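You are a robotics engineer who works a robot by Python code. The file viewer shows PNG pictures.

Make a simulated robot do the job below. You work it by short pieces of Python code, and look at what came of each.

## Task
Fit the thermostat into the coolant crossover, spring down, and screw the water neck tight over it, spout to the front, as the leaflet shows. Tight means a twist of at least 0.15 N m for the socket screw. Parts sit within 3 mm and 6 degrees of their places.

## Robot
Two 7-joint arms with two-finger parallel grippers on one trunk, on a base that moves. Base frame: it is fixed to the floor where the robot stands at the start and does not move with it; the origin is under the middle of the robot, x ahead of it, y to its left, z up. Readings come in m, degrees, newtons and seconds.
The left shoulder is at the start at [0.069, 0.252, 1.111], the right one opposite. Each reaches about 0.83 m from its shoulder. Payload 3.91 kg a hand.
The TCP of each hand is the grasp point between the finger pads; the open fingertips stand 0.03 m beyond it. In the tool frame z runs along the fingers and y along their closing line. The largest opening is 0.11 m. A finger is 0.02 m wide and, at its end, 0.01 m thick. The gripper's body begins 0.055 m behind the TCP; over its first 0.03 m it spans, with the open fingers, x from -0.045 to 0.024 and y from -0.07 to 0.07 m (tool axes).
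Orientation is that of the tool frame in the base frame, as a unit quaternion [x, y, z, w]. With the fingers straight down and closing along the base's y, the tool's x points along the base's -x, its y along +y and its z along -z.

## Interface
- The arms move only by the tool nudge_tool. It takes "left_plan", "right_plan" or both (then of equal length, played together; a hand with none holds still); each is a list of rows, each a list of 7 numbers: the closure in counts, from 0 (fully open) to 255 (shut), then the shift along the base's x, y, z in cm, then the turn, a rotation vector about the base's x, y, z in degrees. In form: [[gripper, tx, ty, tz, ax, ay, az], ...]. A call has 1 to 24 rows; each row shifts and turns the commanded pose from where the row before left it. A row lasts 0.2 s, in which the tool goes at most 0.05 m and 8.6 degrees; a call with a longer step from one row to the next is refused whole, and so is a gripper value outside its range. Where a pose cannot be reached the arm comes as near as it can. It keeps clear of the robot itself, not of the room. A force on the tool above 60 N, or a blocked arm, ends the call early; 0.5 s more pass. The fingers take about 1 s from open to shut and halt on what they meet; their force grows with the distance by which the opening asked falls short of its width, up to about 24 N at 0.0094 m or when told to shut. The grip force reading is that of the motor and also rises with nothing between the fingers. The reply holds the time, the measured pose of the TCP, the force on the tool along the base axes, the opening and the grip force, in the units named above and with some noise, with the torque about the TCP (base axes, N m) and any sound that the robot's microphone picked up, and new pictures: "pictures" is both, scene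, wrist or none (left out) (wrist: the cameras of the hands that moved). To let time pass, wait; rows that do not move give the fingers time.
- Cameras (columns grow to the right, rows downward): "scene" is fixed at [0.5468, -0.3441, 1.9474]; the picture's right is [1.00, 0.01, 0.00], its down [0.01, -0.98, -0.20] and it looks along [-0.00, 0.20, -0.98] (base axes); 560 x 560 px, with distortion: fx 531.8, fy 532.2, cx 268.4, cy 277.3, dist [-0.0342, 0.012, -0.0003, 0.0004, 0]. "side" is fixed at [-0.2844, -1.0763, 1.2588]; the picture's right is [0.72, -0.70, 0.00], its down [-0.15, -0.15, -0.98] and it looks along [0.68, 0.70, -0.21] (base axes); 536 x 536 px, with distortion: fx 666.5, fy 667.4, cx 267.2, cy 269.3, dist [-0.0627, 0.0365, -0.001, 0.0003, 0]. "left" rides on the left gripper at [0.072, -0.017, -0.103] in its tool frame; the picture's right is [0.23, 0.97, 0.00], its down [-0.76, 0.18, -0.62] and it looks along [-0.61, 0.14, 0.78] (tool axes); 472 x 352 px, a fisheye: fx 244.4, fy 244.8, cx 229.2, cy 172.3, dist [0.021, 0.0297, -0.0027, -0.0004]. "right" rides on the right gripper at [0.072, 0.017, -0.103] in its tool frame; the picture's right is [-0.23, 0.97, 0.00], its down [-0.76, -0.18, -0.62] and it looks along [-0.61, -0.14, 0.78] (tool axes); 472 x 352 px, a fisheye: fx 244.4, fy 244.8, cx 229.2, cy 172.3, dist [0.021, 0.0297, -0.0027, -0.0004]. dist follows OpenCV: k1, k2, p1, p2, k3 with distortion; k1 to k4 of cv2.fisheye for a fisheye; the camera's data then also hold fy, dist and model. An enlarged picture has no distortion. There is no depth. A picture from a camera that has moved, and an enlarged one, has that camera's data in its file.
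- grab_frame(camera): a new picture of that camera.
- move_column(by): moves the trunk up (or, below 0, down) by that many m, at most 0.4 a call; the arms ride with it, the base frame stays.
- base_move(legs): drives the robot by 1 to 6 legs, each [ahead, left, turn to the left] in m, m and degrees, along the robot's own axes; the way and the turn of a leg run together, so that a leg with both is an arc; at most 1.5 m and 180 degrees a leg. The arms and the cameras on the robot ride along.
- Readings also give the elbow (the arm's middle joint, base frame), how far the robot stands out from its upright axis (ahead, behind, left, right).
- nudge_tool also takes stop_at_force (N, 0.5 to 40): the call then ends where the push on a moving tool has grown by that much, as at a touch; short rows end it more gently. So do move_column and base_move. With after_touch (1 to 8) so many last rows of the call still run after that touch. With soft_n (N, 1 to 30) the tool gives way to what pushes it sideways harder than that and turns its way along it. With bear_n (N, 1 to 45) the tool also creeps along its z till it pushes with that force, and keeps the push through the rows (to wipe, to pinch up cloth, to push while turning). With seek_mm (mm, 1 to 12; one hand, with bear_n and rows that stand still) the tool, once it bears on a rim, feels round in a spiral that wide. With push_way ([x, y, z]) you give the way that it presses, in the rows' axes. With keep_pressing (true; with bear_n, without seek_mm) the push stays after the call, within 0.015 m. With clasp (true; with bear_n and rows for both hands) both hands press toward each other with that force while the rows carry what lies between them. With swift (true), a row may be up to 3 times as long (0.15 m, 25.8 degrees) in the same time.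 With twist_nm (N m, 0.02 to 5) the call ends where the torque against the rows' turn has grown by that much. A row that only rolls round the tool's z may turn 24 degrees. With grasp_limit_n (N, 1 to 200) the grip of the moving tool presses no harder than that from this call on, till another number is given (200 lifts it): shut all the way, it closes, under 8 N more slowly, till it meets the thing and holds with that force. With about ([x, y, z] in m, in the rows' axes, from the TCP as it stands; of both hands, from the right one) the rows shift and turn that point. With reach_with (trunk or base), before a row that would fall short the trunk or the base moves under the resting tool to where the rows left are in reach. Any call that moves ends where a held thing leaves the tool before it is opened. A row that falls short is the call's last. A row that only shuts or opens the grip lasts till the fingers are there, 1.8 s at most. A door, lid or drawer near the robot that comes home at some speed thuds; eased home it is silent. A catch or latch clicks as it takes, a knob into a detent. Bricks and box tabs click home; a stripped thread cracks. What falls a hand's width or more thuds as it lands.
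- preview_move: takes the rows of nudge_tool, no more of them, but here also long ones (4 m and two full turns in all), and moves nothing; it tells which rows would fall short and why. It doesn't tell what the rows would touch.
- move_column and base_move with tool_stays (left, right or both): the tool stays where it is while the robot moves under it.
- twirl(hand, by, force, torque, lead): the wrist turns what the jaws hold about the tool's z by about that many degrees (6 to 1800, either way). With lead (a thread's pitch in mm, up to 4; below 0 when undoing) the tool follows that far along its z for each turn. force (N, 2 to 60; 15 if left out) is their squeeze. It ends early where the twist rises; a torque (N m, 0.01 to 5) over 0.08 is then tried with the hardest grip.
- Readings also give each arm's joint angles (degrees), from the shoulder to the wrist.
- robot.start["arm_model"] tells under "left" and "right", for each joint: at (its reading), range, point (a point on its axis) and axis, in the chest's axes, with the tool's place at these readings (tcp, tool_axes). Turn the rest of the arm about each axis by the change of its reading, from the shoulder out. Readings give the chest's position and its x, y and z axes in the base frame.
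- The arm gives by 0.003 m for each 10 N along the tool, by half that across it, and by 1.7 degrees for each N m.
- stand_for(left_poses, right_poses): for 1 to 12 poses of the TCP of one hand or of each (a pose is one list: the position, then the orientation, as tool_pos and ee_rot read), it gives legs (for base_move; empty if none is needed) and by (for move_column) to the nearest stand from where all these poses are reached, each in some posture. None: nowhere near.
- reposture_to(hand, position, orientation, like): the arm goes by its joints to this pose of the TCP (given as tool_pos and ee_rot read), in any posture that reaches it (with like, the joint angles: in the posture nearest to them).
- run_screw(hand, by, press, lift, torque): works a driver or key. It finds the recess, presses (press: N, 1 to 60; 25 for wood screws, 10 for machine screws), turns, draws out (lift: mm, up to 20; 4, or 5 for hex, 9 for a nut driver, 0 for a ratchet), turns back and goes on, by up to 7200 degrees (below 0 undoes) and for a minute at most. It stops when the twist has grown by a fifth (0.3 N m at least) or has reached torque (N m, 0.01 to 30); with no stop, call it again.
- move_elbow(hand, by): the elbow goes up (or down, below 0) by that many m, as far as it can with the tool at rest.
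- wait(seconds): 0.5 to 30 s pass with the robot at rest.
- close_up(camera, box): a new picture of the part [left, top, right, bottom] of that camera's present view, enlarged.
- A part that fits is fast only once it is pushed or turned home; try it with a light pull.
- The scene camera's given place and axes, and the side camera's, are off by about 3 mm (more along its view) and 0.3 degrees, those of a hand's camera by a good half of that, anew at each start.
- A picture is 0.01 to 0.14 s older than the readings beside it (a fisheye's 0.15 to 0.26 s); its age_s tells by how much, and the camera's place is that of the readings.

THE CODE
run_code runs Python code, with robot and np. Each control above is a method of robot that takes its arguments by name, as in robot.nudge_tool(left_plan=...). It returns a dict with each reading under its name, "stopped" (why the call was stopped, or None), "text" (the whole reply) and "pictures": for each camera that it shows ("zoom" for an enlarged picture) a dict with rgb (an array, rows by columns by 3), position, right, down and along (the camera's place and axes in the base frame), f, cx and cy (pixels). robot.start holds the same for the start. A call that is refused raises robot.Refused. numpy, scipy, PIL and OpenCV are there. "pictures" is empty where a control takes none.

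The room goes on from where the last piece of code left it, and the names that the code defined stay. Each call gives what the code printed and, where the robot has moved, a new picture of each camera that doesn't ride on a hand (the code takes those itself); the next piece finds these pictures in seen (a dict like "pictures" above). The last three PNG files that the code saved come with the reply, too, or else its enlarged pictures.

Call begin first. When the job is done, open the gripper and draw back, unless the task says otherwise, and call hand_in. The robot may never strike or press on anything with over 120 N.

Request:
begin()

```text
The code runs in /workdir/runs/start0.
time_s: 0.0
left_tool_pos: [0.4302, -0.0387, 1.2042]
left_ee_rot: [0.001, 1.0, 0.0, 0.0]
left_contact_force: [-0.1, -0.3, -0.1]
left_torque: [-0.02, 0.01, -0.02]
left_width: 0.1101
left_grasp_force: 0.0
left_joint angles: [145.3, 1.7, -72.9, 75.1, -67.2, 112.4, -98.0]
left_elbow: [0.3651, 0.2301, 1.2674]
right_tool_pos: [0.3088, -0.3917, 1.1811]
right_ee_rot: [0.0, 1.0, 0.0, 0.0]
right_contact_force: [-1.1, -0.4, 1.1]
right_torque: [0.0, 0.01, -0.02]
right_width: 0.11
right_grasp_force: 0.1
right_joint angles: [39.2, 114.4, 25.9, 118.0, -49.6, 107.2, -142.1]
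right_elbow: [0.068, -0.5514, 1.2624]
trunk travel left (down, up): [-0.375, 0.139]
robot x, y, heading: [0.0002, -0.0011, 0.1]
stands out: [0.478, 0.3, 0.315, 0.629]
chest position: [0.0516, -0.0, 1.1195]
chest axes: [[0.8749, 0.0, -0.4843], [0.0, 1.0, 0.0], [0.4843, 0.0, 0.8749]]
at 0 s; pictures: scene, side
```

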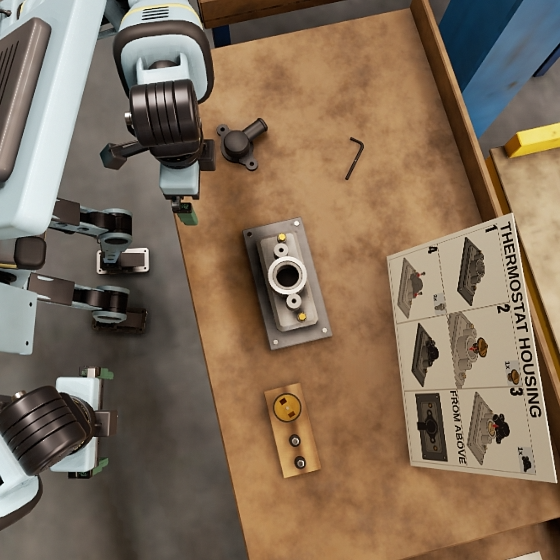

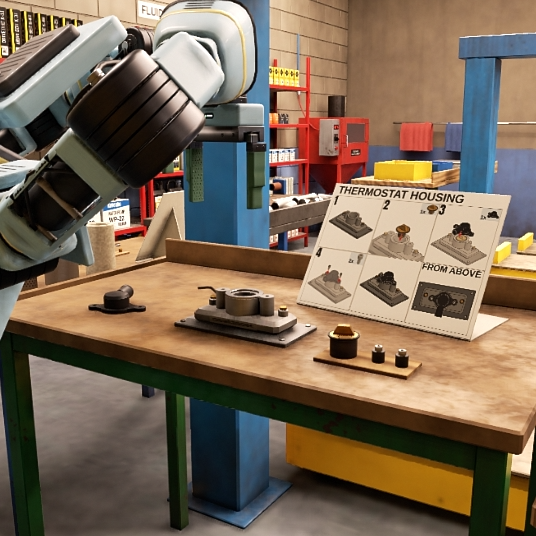

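```python
from PIL import Image
import cv2, json
print(robot.start.keys())
print(robot.start['arm_model'])
def sv(p,name):
    Image.fromarray(p['rgb']).save(name)
r=robot.close_up(camera='side',box=[290,175,520,345]); sv(r['pictures']['zoom'],'a.png'); print({k:v for k,v in r['pictures']['zoom'].items() if k!='rgb'}, r['pictures']['zoom']['rgb'].shape)
r=robot.close_up(camera='scene',box=[380,205,560,490]); Image.fromarray(np.rot90(r['pictures']['zoom']['rgb'])).save('b.png')
r=robot.close_up(camera='scene',box=[220,205,360,355]); sv(r['pictures']['zoom'],'c.png')
print(r['text'])
```

```text
dict_keys(['stopped', 'text', 'time_s', 'left_tool_pos', 'left_ee_rot', 'left_contact_force', 'left_torque', 'left_width', 'left_grasp_force', 'left_joint angles', 'left_elbow', 'right_tool_pos', 'right_ee_rot', 'right_contact_force', 'right_torque', 'right_width', 'right_grasp_force', 'right_joint angles', 'right_elbow', 'trunk travel left (down, up)', 'robot x, y, heading', 'stands out', 'chest position', 'chest axes', 'pictures', 'arm_model'])
{'left': {'at': [145.34, 1.74, -72.92, 75.12, -67.19, 112.37, -97.98], 'range': [[-66.0, 170.0], [-23.0, 147.0], [-147.0, 147.0], [2.0, 144.0], [-164.0, 164.0], [-115.0, 115.0], [-172.0, 172.0]], 'point': [[0.02, 0.182, 0.0], [0.02, 0.252, 0.0], [0.0768, 0.255, 0.0821], [0.2024, 0.2335, 0.2793], [0.2136, 0.1517, 0.3406], [0.1987, -0.0396, 0.4233], [0.2253, -0.0396, 0.3751]], 'axis': [[0.0, -1.0, 0.0], [-0.8226, 0.0, 0.5687], [-0.5684, -0.0304, -0.8222], [0.7914, -0.2935, -0.5363], [0.0715, 0.9156, -0.3956], [0.8665, 0.1394, 0.4794], [-0.4841, 0.0002, 0.875]], 'slides': [False, False, False, False, False, False, False], 'tcp': [0.2906, -0.0396, 0.257], 'tool_axes': [[-0.875, -0.0006, -0.4841], [-0.0004, 1.0, -0.0004], [0.4841, -0.0002, -0.875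]]}, 'right': {'at': [39.24, 114.44, 25.91, 118.02, -49.63, 107.21, -142.06], 'range': [[-66.0, 170.0], [-23.0, 147.0], [-147.0, 147.0], [2.0, 144.0], [-164.0, 164.0], [-115.0, 115.0], [-172.0, 172.0]], 'point': [[0.02, -0.182, 0.0], [0.02, -0.252, 0.0], [-0.0061, -0.3429, 0.032], [-0.0538, -0.5496, 0.133], [-0.0037, -0.5134, 0.2151], [0.104, -0.3907, 0.3454], [0.1307, -0.3907, 0.2973]], 'axis': [[0.0, -1.0, 0.0], [-0.7745, 0.0, -0.6326], [-0.2618, -0.9104, 0.3204], [-0.8564, 0.3722, 0.3578], [0.5158, 0.5873, 0.6238], [-0.5379, 0.7887, -0.2977], [0.4843, 0.0001, -0.8749]], 'slides': [False, False, False, False, False, False, False], 'tcp': [0.196, -0.3907, 0.1792], 'tool_axes': [[-0.8749, 0.0001, -0.4843], [0.0, 1.0, 0.0001], [0.4843, 0.0001, -0.8749]]}}
{'position': array([-0.2844, -1.0763,  1.2588]), 'right': array([ 0.7151, -0.699 ,  0.    ]), 'down': array([-0.1464, -0.1498, -0.9778]), 'along': array([ 0.6835,  0.6993, -0.2094]), 'f': 1538.0, 'cx': -52.7, 'cy': 289.3, 'age_s': 0.024} (536, 536, 3)
3.73 times; it has an f, cx and cy of its own
at 0 s; pictures: a.png, b.png, c.png
```

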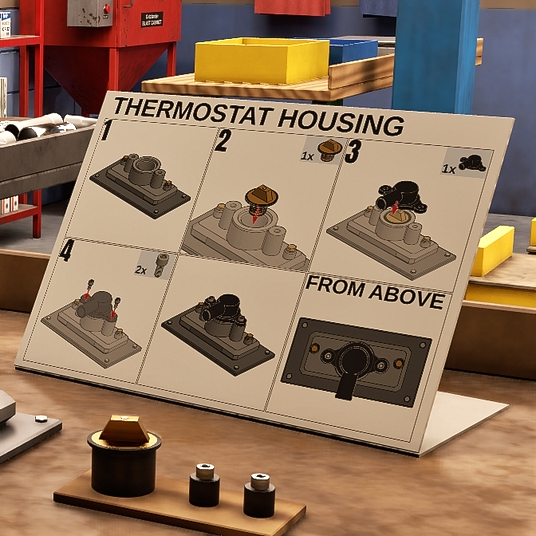

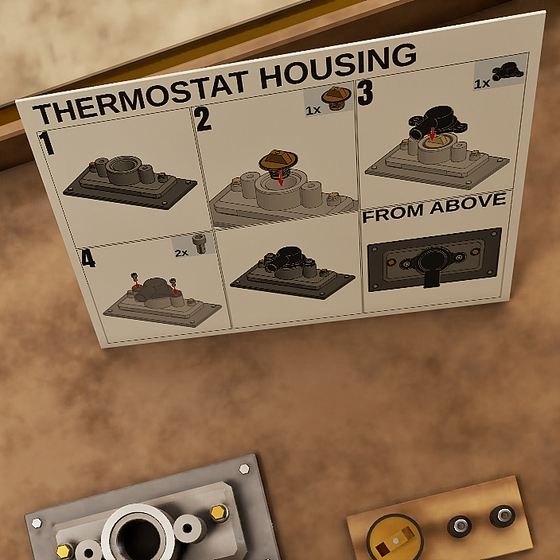

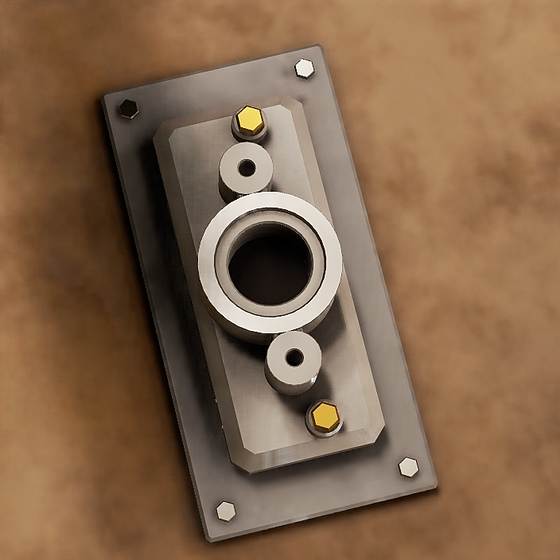

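```python
r=robot.close_up(camera='side',box=[360,195,440,275]); sv(r['pictures']['zoom'],'a.png')
r=robot.close_up(camera='side',box=[405,255,490,335]); sv(r['pictures']['zoom'],'b.png')
r=robot.close_up(camera='side',box=[295,245,420,330]); sv(r['pictures']['zoom'],'c.png')
```

```text
at 0 s; pictures: a.png, b.png, c.png
```

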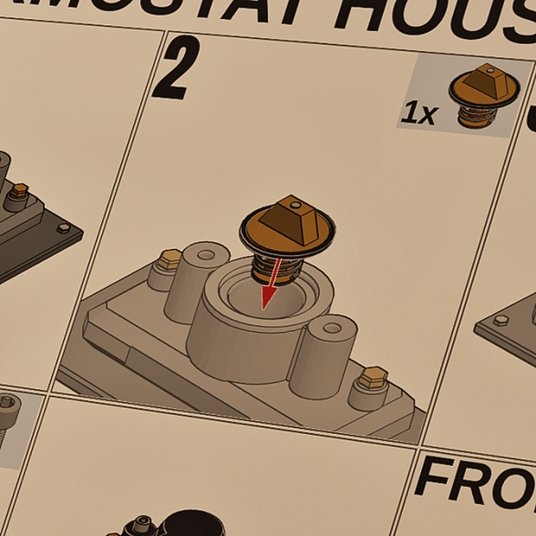

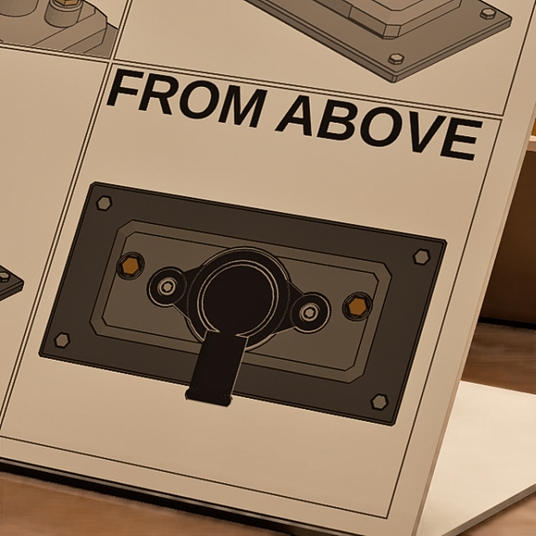

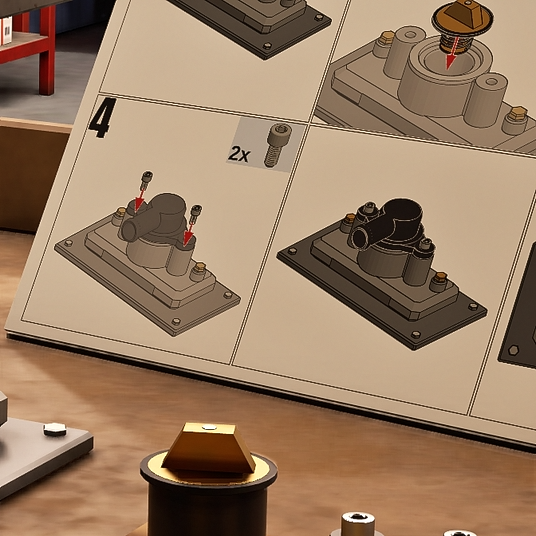

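```python
Z={}
r=robot.close_up(camera='side',box=[310,295,425,405]); sv(r['pictures']['zoom'],'a.png'); Z['side_tray']=r['pictures']['zoom']
r=robot.close_up(camera='side',box=[170,255,325,370]); sv(r['pictures']['zoom'],'b.png'); Z['side_base']=r['pictures']['zoom']
r=robot.close_up(camera='side',box=[75,255,165,345]); sv(r['pictures']['zoom'],'c.png'); Z['side_neck']=r['pictures']['zoom']
```

```text
at 0 s; pictures: a.png, b.png, c.png
```

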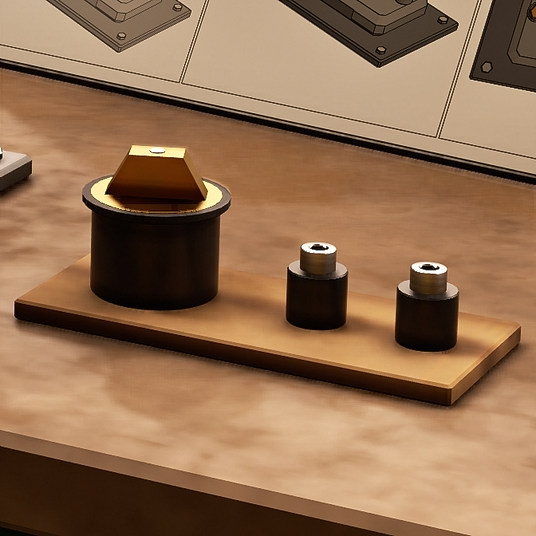

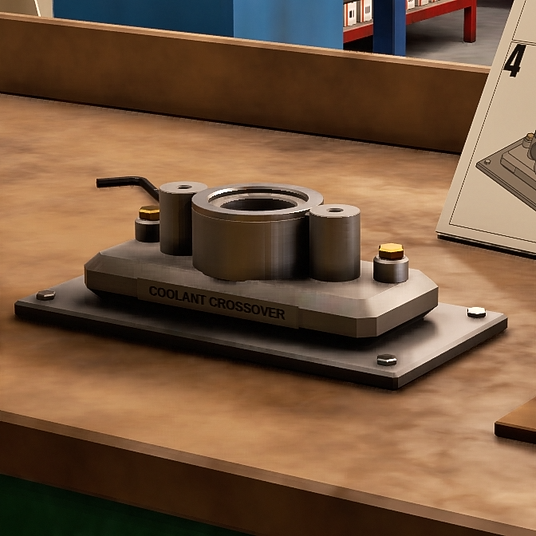

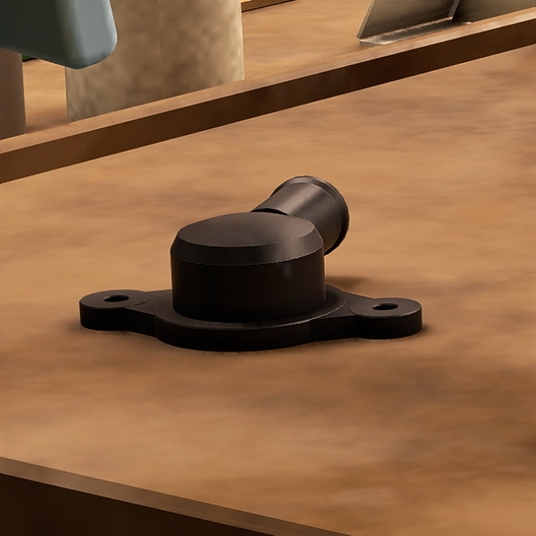

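```python
r=robot.close_up(camera='scene',box=[240,378,345,483]); sv(r['pictures']['zoom'],'a.png'); Z['sc_tray']=r['pictures']['zoom']
r=robot.close_up(camera='scene',box=[195,95,290,190]); sv(r['pictures']['zoom'],'b.png'); Z['sc_neck']=r['pictures']['zoom']
r=robot.close_up(camera='scene',box=[310,112,400,202]); sv(r['pictures']['zoom'],'c.png'); Z['sc_key']=r['pictures']['zoom']
r=robot.close_up(camera='scene',box=[240,228,335,323]); Z['sc_base']=r['pictures']['zoom']
```

```text
at 0 s; pictures: a.png, b.png, c.png
```

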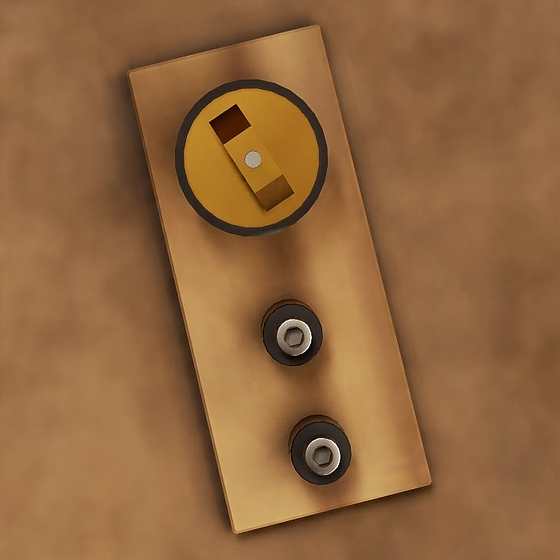

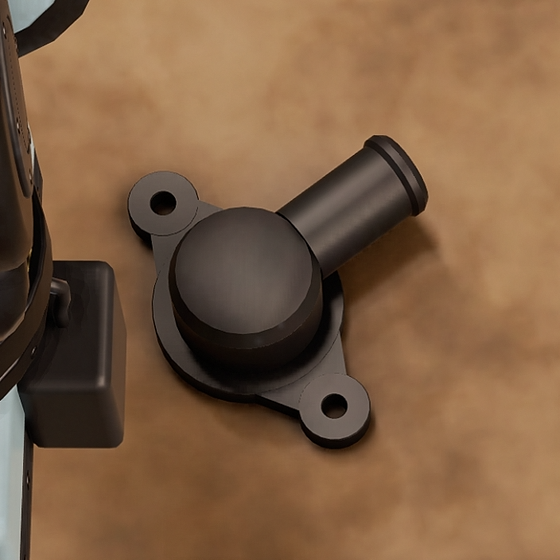

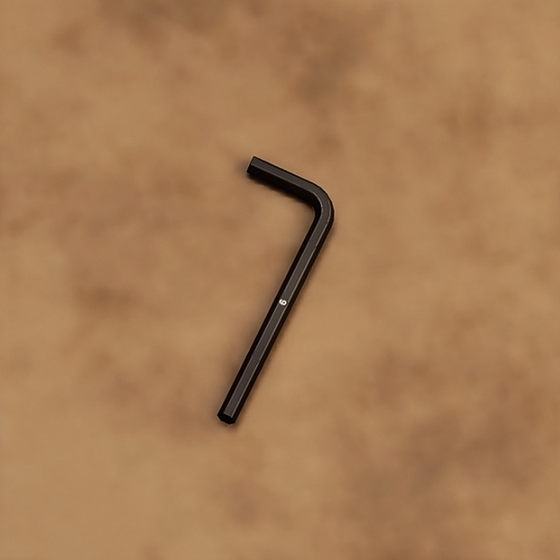

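```python
from scipy.spatial.transform import Rotation as Rot
np.set_printoptions(precision=4,suppress=True,linewidth=150)
def ray(p,u,v):
    if 'dist' in p and p.get('dist') is not None:
        K=np.array([[p['f'],0,p['cx']],[0,p.get('fy',p['f']),p['cy']],[0,0,1.]])
        pt=np.array([[[u,v]]],float)
        if 'fish' in str(p.get('model','')):
            x,y=cv2.fisheye.undistortPoints(pt,K,np.array(p['dist'],float))[0,0]
        else:
            x,y=cv2.undistortPoints(pt,K,np.array(p['dist'],float))[0,0]
    else:
        x=(u-p['cx'])/p['f']; y=(v-p['cy'])/p['f']
    d=x*np.array(p['right'])+y*np.array(p['down'])+np.array(p['along'])
    return np.array(p['position'],float), d/np.linalg.norm(d)
def proj(p,X):
    d=np.array(X,float)-np.array(p['position'])
    c=np.array([d@np.array(p['right']),d@np.array(p['down']),d@np.array(p['along'])])
    if 'dist' in p and p.get('dist') is not None:
        K=np.array([[p['f'],0,p['cx']],[0,p.get('fy',p['f']),p['cy']],[0,0,1.]])
        if 'fish' in str(p.get('model','')):
            return cv2.fisheye.projectPoints(c.reshape(1,1,3),np.zeros(3),np.zeros(3),K,np.array(p['dist'],float))[0].ravel()
        return cv2.projectPoints(c.reshape(1,1,3),np.zeros(3),np.zeros(3),K,np.array(p['dist'],float))[0].ravel()
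    return np.array([p['cx']+p['f']*c[0]/c[2],p['cy']+p['f']*c[1]/c[2]])
def tri(*obs):
    A=np.zeros((3,3));b=np.zeros(3);rs=[]
    for p,u,v in obs:
        o,d=ray(p,u,v);M=np.eye(3)-np.outer(d,d);A+=M;b+=M@o;rs.append((o,M))
    X=np.linalg.solve(A,b)
    return X,np.array([np.linalg.norm(M@(X-o)) for o,M in rs])
def onz(p,u,v,z):
    o,d=ray(p,u,v);return o+d*(z-o[2])/d[2]
print({k:v for k,v in robot.start['pictures']['scene'].items() if k!='rgb'})
r=robot.close_up(camera='scene',box=[220,205,360,355]); Z['sc_base2']=r['pictures']['zoom']
print('thermo top',tri((Z['sc_tray'],253,159),(Z['side_tray'],157,150)))
print('screw1',tri((Z['sc_tray'],294,338),(Z['side_tray'],318,247)))
print('screw2',tri((Z['sc_tray'],322,457),(Z['side_tray'],428,266)))
print('tray corner',tri((Z['sc_tray'],233,533),(Z['side_tray'],452,388)))
print('holeL',tri((Z['sc_base2'],247,168),(Z['side_base'],184,187)))
print('holeR',tri((Z['sc_base2'],294,357),(Z['side_base'],335,210)))
print('bore',tri((Z['sc_base2'],270,262),(Z['side_base'],257,199)))
print('plate corner',tri((Z['sc_base2'],207,541),(Z['side_base'],398,376)))
print('neck hole A',tri((Z['sc_neck'],162,203),(Z['side_neck'],116,298)))
print('neck hole B',tri((Z['sc_neck'],334,405),(Z['side_neck'],386,306)))
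print('neck top',tri((Z['sc_neck'],244,270),(Z['side_neck'],246,230)))
print('key short end',tri((Z['sc_key'],251,166),(Z['side_base'],97,183)))
```

```text
{'position': array([ 0.5468, -0.3441,  1.9474]), 'right': array([1.    , 0.0076, 0.    ]), 'down': array([ 0.0074, -0.9804, -0.197 ]), 'along': array([-0.0015,  0.1969, -0.9804]), 'f': 531.8, 'cx': 268.4, 'cy': 277.3, 'fy': 532.2, 'dist': array([-0.0342,  0.012 , -0.0003,  0.0004,  0.    ]), 'model': 'radial', 'age_s': 0.031}
thermo top (array([ 0.5805, -0.3851,  0.9261]), array([0.0035, 0.0035]))
screw1 (array([ 0.5961, -0.4482,  0.9   ]), array([0.0037, 0.0037]))
screw2 (array([ 0.6061, -0.4886,  0.9004]), array([0.0036, 0.0036]))
tray corner (array([ 0.5758, -0.5198,  0.8713]), array([0.0029, 0.0029]))
holeL (array([ 0.5669, -0.0839,  0.938 ]), array([0.0041, 0.0041]))
holeR (array([ 0.5918, -0.1842,  0.9383]), array([0.0037, 0.0037]))
bore (array([ 0.579 , -0.134 ,  0.9377]), array([0.0042, 0.0042]))
plate corner (array([ 0.5485, -0.2749,  0.8726]), array([0.0029, 0.0029]))
neck hole A (array([0.4381, 0.2048, 0.8718]), array([0.0045, 0.0045]))
neck hole B (array([0.5038, 0.1246, 0.8722]), array([0.0042, 0.0042]))
neck top (array([0.471 , 0.1649, 0.8995]), array([0.0047, 0.0047]))
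key short end (array([0.7189, 0.1886, 0.8667]), array([0.0054, 0.0054]))
at 0 s; pictures: 015_zoom.png
```

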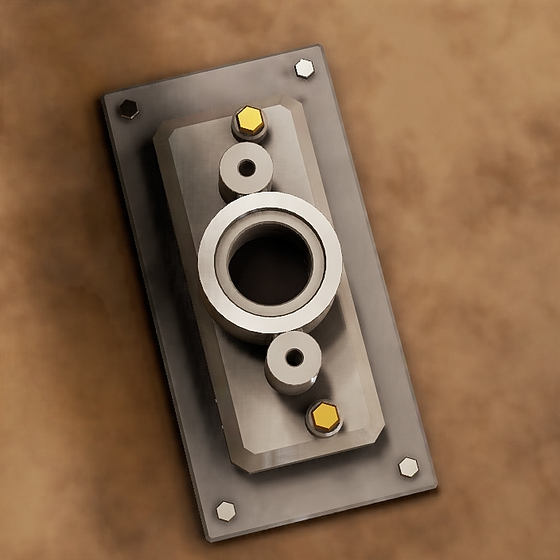

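```python
S={'r':robot.start}
def upd(r):
    S['r']=r; return r
def pose(h,r=None):
    r=r or S['r']; return np.array(r[h+'_tool_pos'],float), Rot.from_quat(r[h+'_ee_rot'])
def down(yaw):
    # fingers down; yaw 0 = closing along base y, camera on robot side
    return Rot.from_euler('z',yaw,degrees=True)*Rot.from_quat([0,1,0,0])
def yawof(R):
    x=-R.as_matrix()[:,0]; return np.degrees(np.arctan2(x[1],x[0]))
G={'left':0,'right':0}
def show(h,r=None):
    r=r or S['r'];p,R=pose(h,r)
    print(h,'t',r['time_s'],'pos',p,'yaw %.1f'%yawof(R),'z-ax',R.as_matrix()[:,2],'F',r[h+'_contact_force'],'T',r[h+'_torque'],'w',r[h+'_width'],'gf',r[h+'_grasp_force'],'q',r[h+'_joint angles'],'stopped',r['stopped'])
def rows_for(dp,rv,g,step=0.035,astep=7.0,nmin=1):
    n=max(nmin,int(np.ceil(np.linalg.norm(dp)/step)),int(np.ceil(np.linalg.norm(rv)/astep)))
    return [[g]+[float(v) for v in np.array(dp)*100/n]+[float(v) for v in np.array(rv)/n] for _ in range(n)]
def play(h,rows,**kw):
    r=None
    for i in range(0,len(rows),24):
        r=upd(robot.nudge_tool(**{h+'_plan':rows[i:i+24]},**kw))
        if r['stopped']: print('STOP',r['stopped']); break
    return r
def rel(h,dp=(0,0,0),rv=(0,0,0),step=0.035,astep=7.0,tail=0,**kw):
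    return play(h,rows_for(np.array(dp,float),np.array(rv,float),G[h],step,astep)+[[G[h],0,0,0,0,0,0]]*tail,**kw)
def delta(h,p=None,R=None):
    p0,R0=pose(h)
    dp=np.zeros(3) if p is None else np.array(p,float)-p0
    rv=np.zeros(3) if R is None else (R*R0.inv()).as_rotvec(degrees=True)
    return dp,rv
def goto(h,p=None,R=None,**kw):
    dp,rv=delta(h,p,R); return rel(h,dp,rv,**kw)
def prev(h,p=None,R=None):
    dp,rv=delta(h,p,R)
    rows=rows_for(dp,rv,G[h],0.05,15)[:24]
    print(robot.preview_move(**{h+'_plan':rows})['text'])
def grip(h,g,n=1,**kw):
    G[h]=g; return play(h,[[g,0,0,0,0,0,0]]*n,**kw)
def w2g(w): return int(round(255*(1-w/0.11)))
def frame(c,name=None):
    r=robot.grab_frame(camera=c);p=r['pictures'][c]
    if name: sv(p,name)
    return p
def zoom(c,box,name=None):
    r=robot.close_up(camera=c,box=[int(round(b)) for b in box]);p=r['pictures']['zoom']
    if name: sv(p,name)
    return p
pl=frame('left','a.png');pr=frame('right','b.png')
print({k:v for k,v in pr.items() if k!='rgb'})
prev('right',[0.56,-0.42,1.06],down(14))
prev('left',[0.40,0.25,1.15],down(0))
```

```text
{'position': array([ 0.2374, -0.3758,  1.2846]), 'right': array([0.2277, 0.9737, 0.0006]), 'down': array([ 0.7616, -0.1784,  0.623 ]), 'along': array([ 0.6068, -0.1414, -0.7823]), 'f': 244.4, 'cx': 229.2, 'cy': 172.3, 'fy': 244.8, 'dist': array([ 0.021 ,  0.0297, -0.0027, -0.0004]), 'model': 'fisheye', 'age_s': 0.209}
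every row is in reach
every row is in reach
at 0 s; pictures: scene, side, a.png, b.png
```

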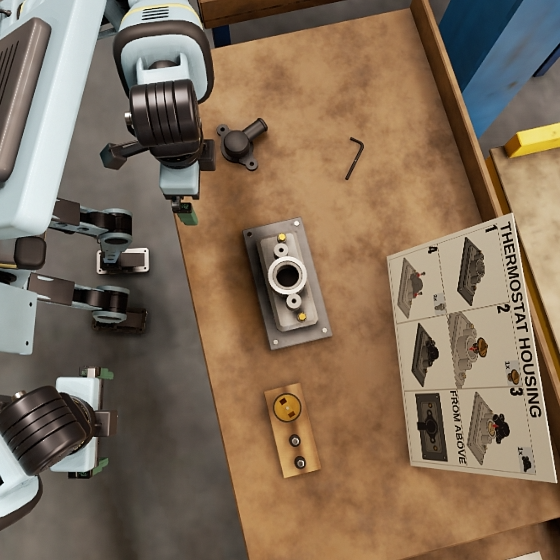

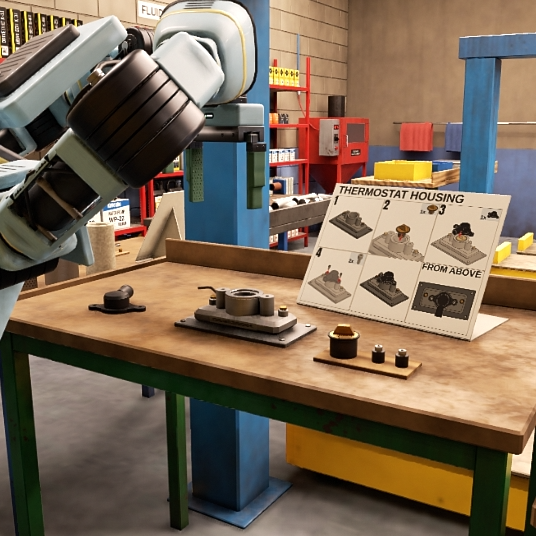

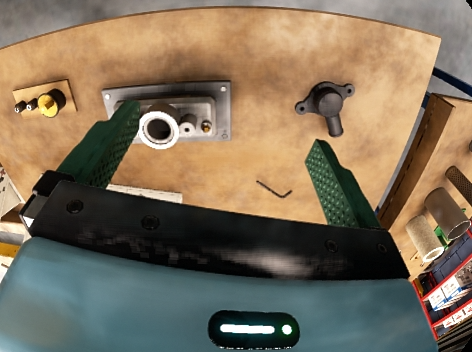

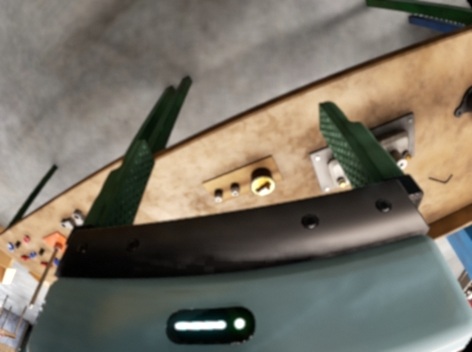

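```python
goto('left',[0.40,0.33,1.18],down(0)); show('left')
goto('right',[0.56,-0.42,1.08],down(-20)); show('right')
goto('right',[0.58,-0.40,1.01],down(-57),tail=2); show('right')
p=frame('right','a.png')
V=[]
```

```text
left t 2.7 pos [0.4004 0.3309 1.1804] yaw -0.1 z-ax [-0.    -0.002 -1.   ] F [-0.5, -0.4, -0.4] T [0.0, 0.01, 0.02] w 0.1101 gf 0.0 q [156.2, 61.7, -89.0, 107.4, -60.9, 115.7, -127.3] stopped None
right t 4.9 pos [ 0.5616 -0.4197  1.0814] yaw -20.0 z-ax [ 0.0007  0.0039 -1.    ] F [-0.4, 0.1, -0.2] T [0.03, -0.01, 0.01] w 0.11 gf 0.1 q [-13.2, 136.5, 36.3, 74.9, -54.1, 84.7, -146.4] stopped None
right t 6.8 pos [ 0.5793 -0.4001  1.0111] yaw -57.0 z-ax [-0.0056 -0.0061 -1.    ] F [0.3, -0.7, 0.0] T [-0.01, 0.0, 0.0] w 0.11 gf 0.1 q [-21.4, 138.2, 36.4, 76.5, -55.7, 76.3, -106.4] stopped None
at 7 s; pictures: scene, side, a.png
```

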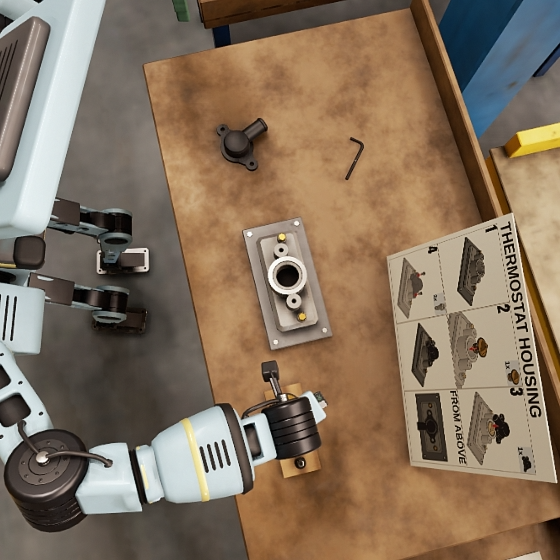

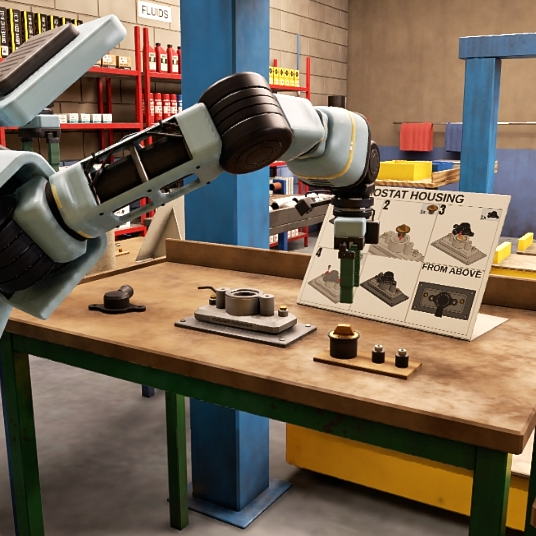

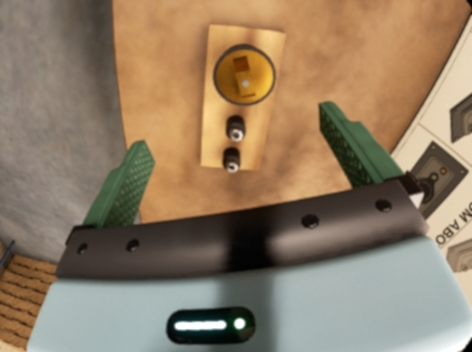

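```python
grip('right',w2g(0.03)); show('right')
z1=zoom('right',[170,35,350,180],'a.png'); print({k:v for k,v in z1.items() if k!='rgb'},z1['rgb'].shape)
p=frame('right','b.png')
zs=zoom('side',[290,230,430,370],'c.png')
print(proj(zs,pose('right')[0]),proj(zs,pose('right')[0]-[0,0,0.03]))
```

```text
right t 7.8 pos [ 0.5793 -0.4003  1.0111] yaw -57.0 z-ax [-0.0056 -0.0061 -1.    ] F [0.8, -0.5, 0.6] T [0.0, -0.01, 0.03] w 0.0301 gf 0.1 q [-21.4, 138.2, 36.4, 76.6, -55.7, 76.3, -106.5] stopped None
{'position': array([ 0.5542, -0.3297,  1.1138]), 'right': array([ 0.9402,  0.3405, -0.0081]), 'down': array([ 0.2708, -0.733 ,  0.624 ]), 'along': array([ 0.2065, -0.5888, -0.7814]), 'f': 543.1, 'cx': 148.4, 'cy': 409.9, 'age_s': 0.201} (472, 472, 3)
[243.2497 183.169 ] [241.3999 249.3511]
at 8 s; pictures: scene, side, a.png, b.png, c.png
```

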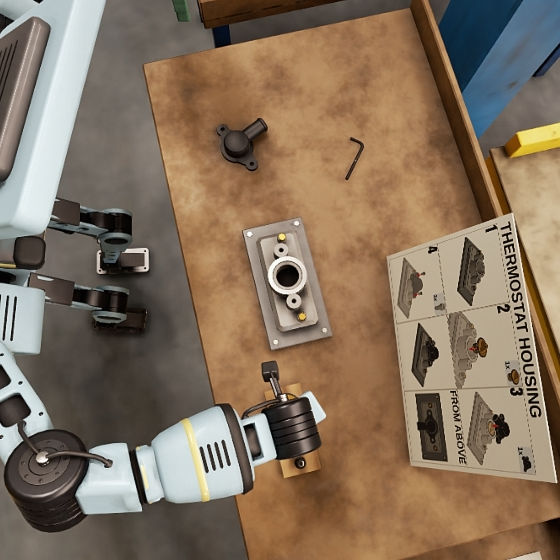

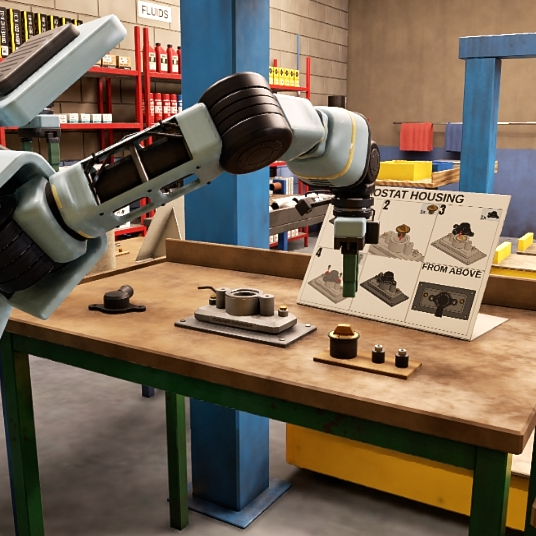

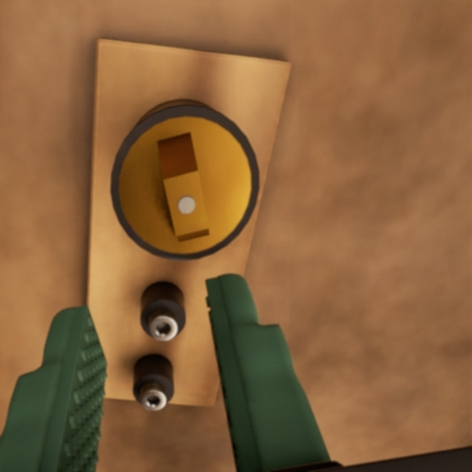

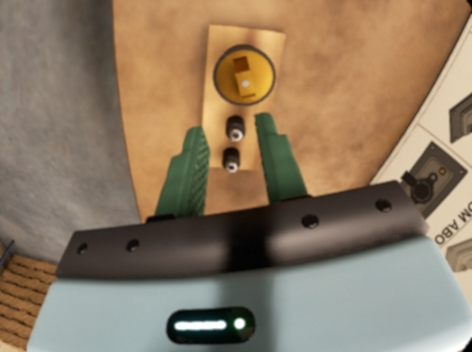

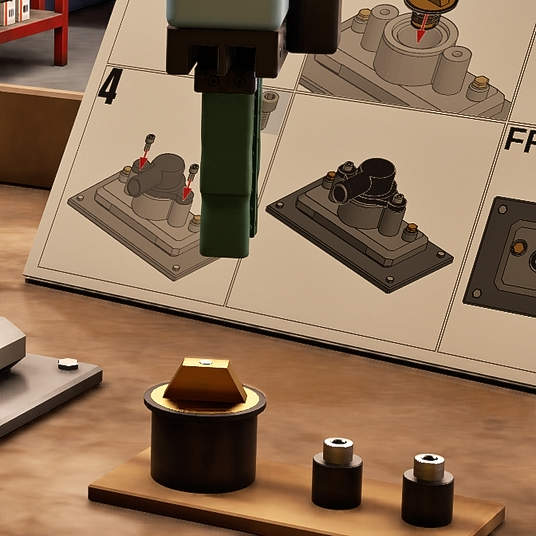

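```python
from scipy import ndimage as ndi
from scipy.optimize import least_squares
def camnow(h,r=None):
    base=robot.grab_frame(camera=h)['pictures'][h]; return base
def zoom_at(c,X,half=40,name=None,base=None):
    base=base or frame(c)
    u,v=proj(base,X);H,W=base['rgb'].shape[:2]
    u=min(max(u,half),W-half);v=min(max(v,half),H-half)
    z=zoom(c,[u-half,v-half,u+half,v+half],name); z['cam']=c; return z
def projN(p,X):
    d=X-np.array(p['position']);c=np.stack([d@np.array(p['right']),d@np.array(p['down']),d@np.array(p['along'])],-1)
    return p['cx']+p['f']*c[...,0]/c[...,2],p['cy']+p['f']*c[...,1]/c[...,2]
def rect(p,C,half=0.03,n=480):
    t=(np.arange(n)-(n-1)/2)*2*half/n
    X=np.zeros((n,n,3));X[...,0]=C[0]+t[None,:];X[...,1]=C[1]-t[:,None];X[...,2]=C[2]
    u,v=projN(p,X)
    return cv2.remap(p['rgb'],u.astype('f4'),v.astype('f4'),cv2.INTER_CUBIC)
def circfit(p,C,r0,r1,sign=0,chan=None,it=3,angs=None):
    C=np.array(C,float);g=p['rgb'].astype(float);g=g.mean(2) if chan is None else g@np.array(chan,float)
    g=ndi.gaussian_filter(g,0.8)
    th=np.radians(np.arange(0,360,4.) if angs is None else np.array(angs,float));rs=np.linspace(r0,r1,120)
    for k in range(it):
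        X=np.zeros((len(th),len(rs),3));X[...,0]=C[0]+np.cos(th)[:,None]*rs;X[...,1]=C[1]+np.sin(th)[:,None]*rs;X[...,2]=C[2]
        u,v=projN(p,X);I=ndi.map_coordinates(g,[v,u],order=1,mode='nearest')
        D=ndi.gaussian_filter1d(I,2,axis=1,order=1);D=np.abs(D) if sign==0 else D*sign
        j=D.argmax(1);P=X[np.arange(len(th)),j,:2]
        f=lambda a:(np.linalg.norm(P-a[:2],axis=1)-a[2])*1000
        s=least_squares(f,[C[0],C[1],np.median(rs[j])],loss='cauchy',f_scale=0.1,x_scale=1e-3)
        C[:2]=s.x[:2]
    return C,s.x[2],np.median(np.abs(f(s.x)))
def sheet(ims,name,cols=3):
    h=max(i.shape[0] for i in ims);w=max(i.shape[1] for i in ims);rows=(len(ims)+cols-1)//cols
    o=np.zeros((rows*h,min(cols,len(ims))*w,3),'u1')
    for k,i in enumerate(ims): o[(k//cols)*h:(k//cols)*h+i.shape[0],(k%cols)*w:(k%cols)*w+i.shape[1]]=i
    Image.fromarray(o).save(name)
P={'pin':np.array([0.578,-0.383,0.926]),'s1':np.array([0.593,-0.446,0.900]),'s2':np.array([0.603,-0.486,0.900]),
   'hL':np.array([0.564,-0.082,0.938]),'hR':np.array([0.589,-0.182,0.938]),'bore':np.array([0.5765,-0.132,0.938])}
def survey(h,names,half=40):
    upd(robot.wait(seconds=0.5))
    b=frame(h);out={}
    for n in names:
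        out[n]=zoom_at(h,P[n],half,base=b); out[n]['tool']=pose(h)
    return out
grip('right',0)
V=[]
for pos,yaw in [([0.585,-0.42,0.995],-57),([0.60,-0.43,0.995],10),([0.57,-0.43,0.995],-140)]:
    goto('right',pos,down(yaw)); show('right')
    V.append(survey('right',['pin','s1','s2']))
sheet([rect(v[n],P[n],0.02,320) for v in V for n in ['pin','s1','s2']],'a.png')
```

```text
right t 9.4 pos [ 0.5862 -0.42    0.9952] yaw -57.0 z-ax [ 0.0029  0.0053 -1.    ] F [0.3, 0.2, -0.2] T [-0.04, 0.01, 0.01] w 0.11 gf 0.0 q [-23.8, 137.1, 36.2, 73.8, -56.0, 74.9, -109.5] stopped None
right t 13.8 pos [ 0.5991 -0.43    0.9943] yaw 10.0 z-ax [ 0.0018  0.0022 -1.    ] F [0.1, -0.2, 0.2] T [0.0, 0.01, 0.01] w 0.11 gf 0.0 q [-56.9, 129.0, 94.9, 68.1, -90.4, 98.7, -172.6] stopped None
right t 19.2 pos [ 0.571  -0.4291  0.9943] yaw -140.2 z-ax [-0.0014  0.0038 -1.    ] F [0.6, 1.1, -0.4] T [0.02, -0.01, 0.04] w 0.11 gf 0.0 q [-46.4, 124.2, 78.5, 77.4, -81.9, 92.8, -19.0] stopped None
at 20 s; pictures: scene, side, a.png
```

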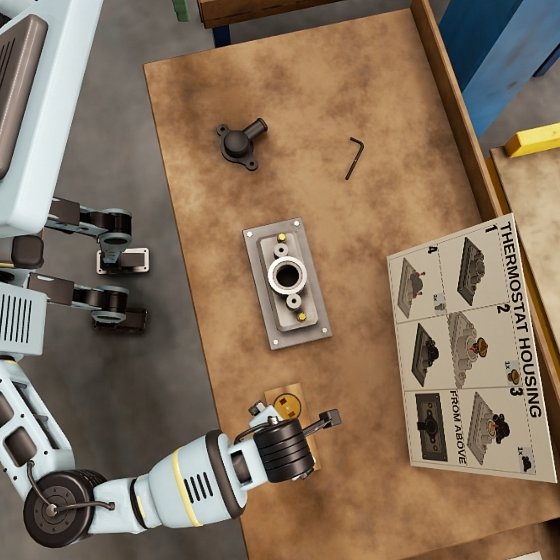

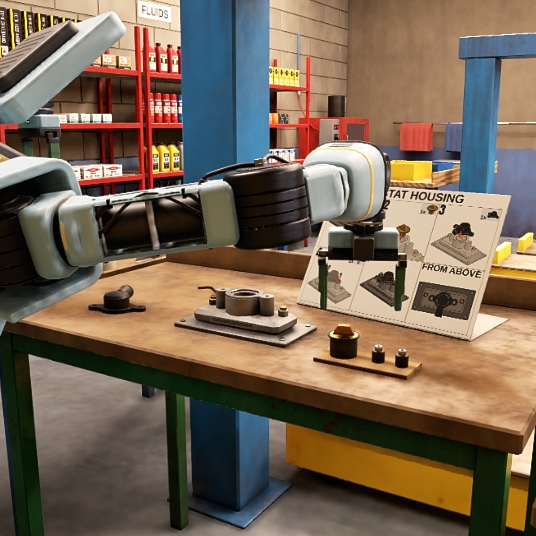

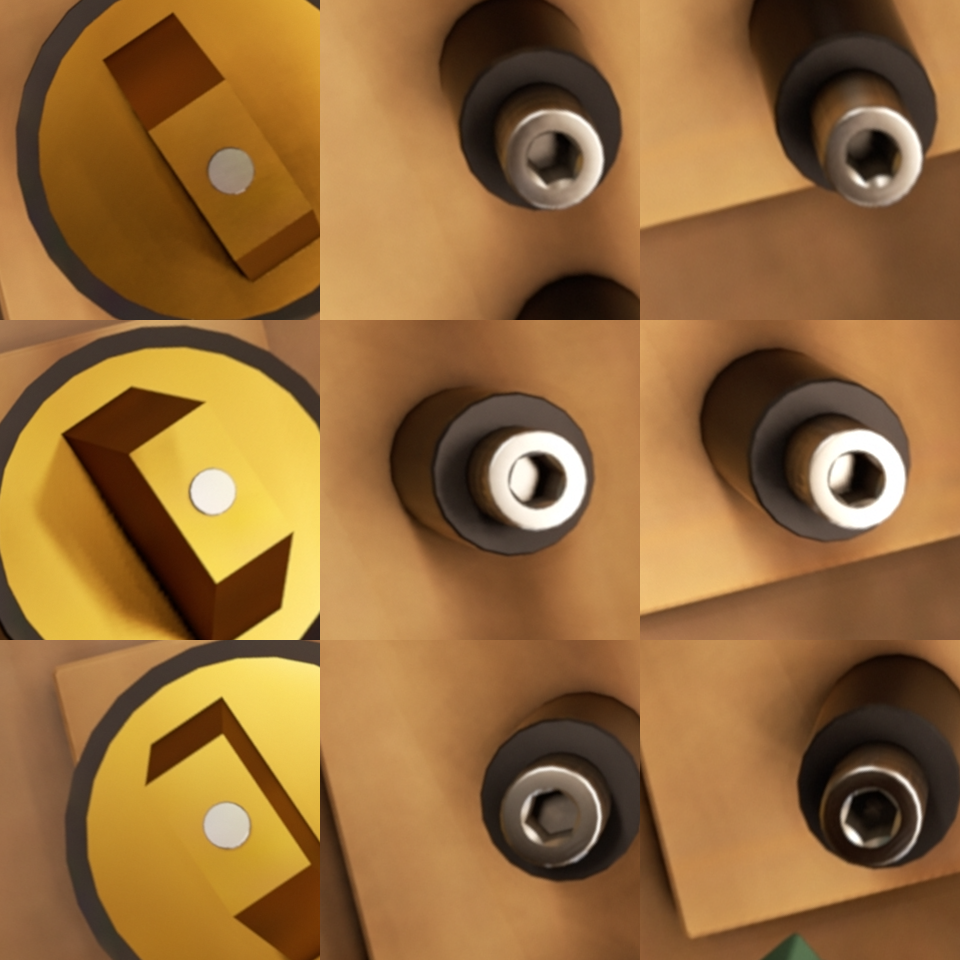

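```python
P0={k:v.copy() for k,v in P.items()}
goto('right',[0.58,-0.41,0.995],down(-225)); show('right')
V.append(survey('right',['pin','s1','s2']))
rel('right',[0,0,0.05])
goto('right',[0.585,-0.13,1.04],down(-200)); show('right')
V2=[]
V2.append(survey('right',['hL','hR','bore'],50))
for pos,yaw in [([0.585,-0.13,1.02],-130),([0.585,-0.13,1.02],-76),([0.585,-0.13,1.02],0)]:
    goto('right',pos,down(yaw)); show('right')
    V2.append(survey('right',['hL','hR','bore'],50))
sheet([rect(V[3][n],P0[n],0.02,320) for n in ['pin','s1','s2']],'a.png')
sheet([rect(v[n],P0[n],0.045 if n=='bore' else 0.02,320) for v in V2 for n in ['hL','bore','hR']],'b.png')
```

```text
right t 22.7 pos [ 0.5802 -0.411   0.9947] yaw 134.7 z-ax [ 0.0026  0.0011 -1.    ] F [0.1, 0.0, 0.0] T [-0.01, -0.02, 0.03] w 0.11 gf 0.1 q [-44.6, 127.1, 74.3, 76.6, -79.6, 90.3, 67.5] stopped None
right t 26.1 pos [ 0.5821 -0.2081  1.042 ] yaw 152.9 z-ax [-0.0005 -0.0019 -1.    ] F [0.3, -0.1, 0.4] T [0.02, 0.04, 0.01] w 0.11 gf 0.0 q [-49.0, 146.7, 91.4, 79.8, -81.4, 99.8, 74.4] stopped None
right t 27.1 pos [ 0.5814 -0.2075  1.0395] yaw 154.5 z-ax [ 0. -0. -1.] F [0.2, -0.8, -1.1] T [-0.01, -0.03, 0.01] w 0.11 gf 0.0 q [-46.5, 146.7, 87.0, 80.0, -78.8, 97.2, 72.6] stopped None
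right t 28.4 pos [ 0.5817 -0.2065  1.0398] yaw 161.1 z-ax [ 0.003   0.0056 -1.    ] F [-0.6, 0.1, -0.1] T [0.02, 0.01, -0.01] w 0.11 gf 0.1 q [-48.3, 146.7, 91.1, 80.1, -80.8, 99.4, 66.4] stopped None
right t 29.5 pos [ 0.5821 -0.2054  1.0399] yaw 157.6 z-ax [-0.0008  0.0063 -1.    ] F [0.4, -0.1, 0.7] T [0.0, 0.0, 0.01] w 0.11 gf 0.0 q [-50.0, 146.7, 94.1, 80.1, -82.6, 101.1, 70.4] stopped None
at 30 s; pictures: scene, side, a.png, b.png
```

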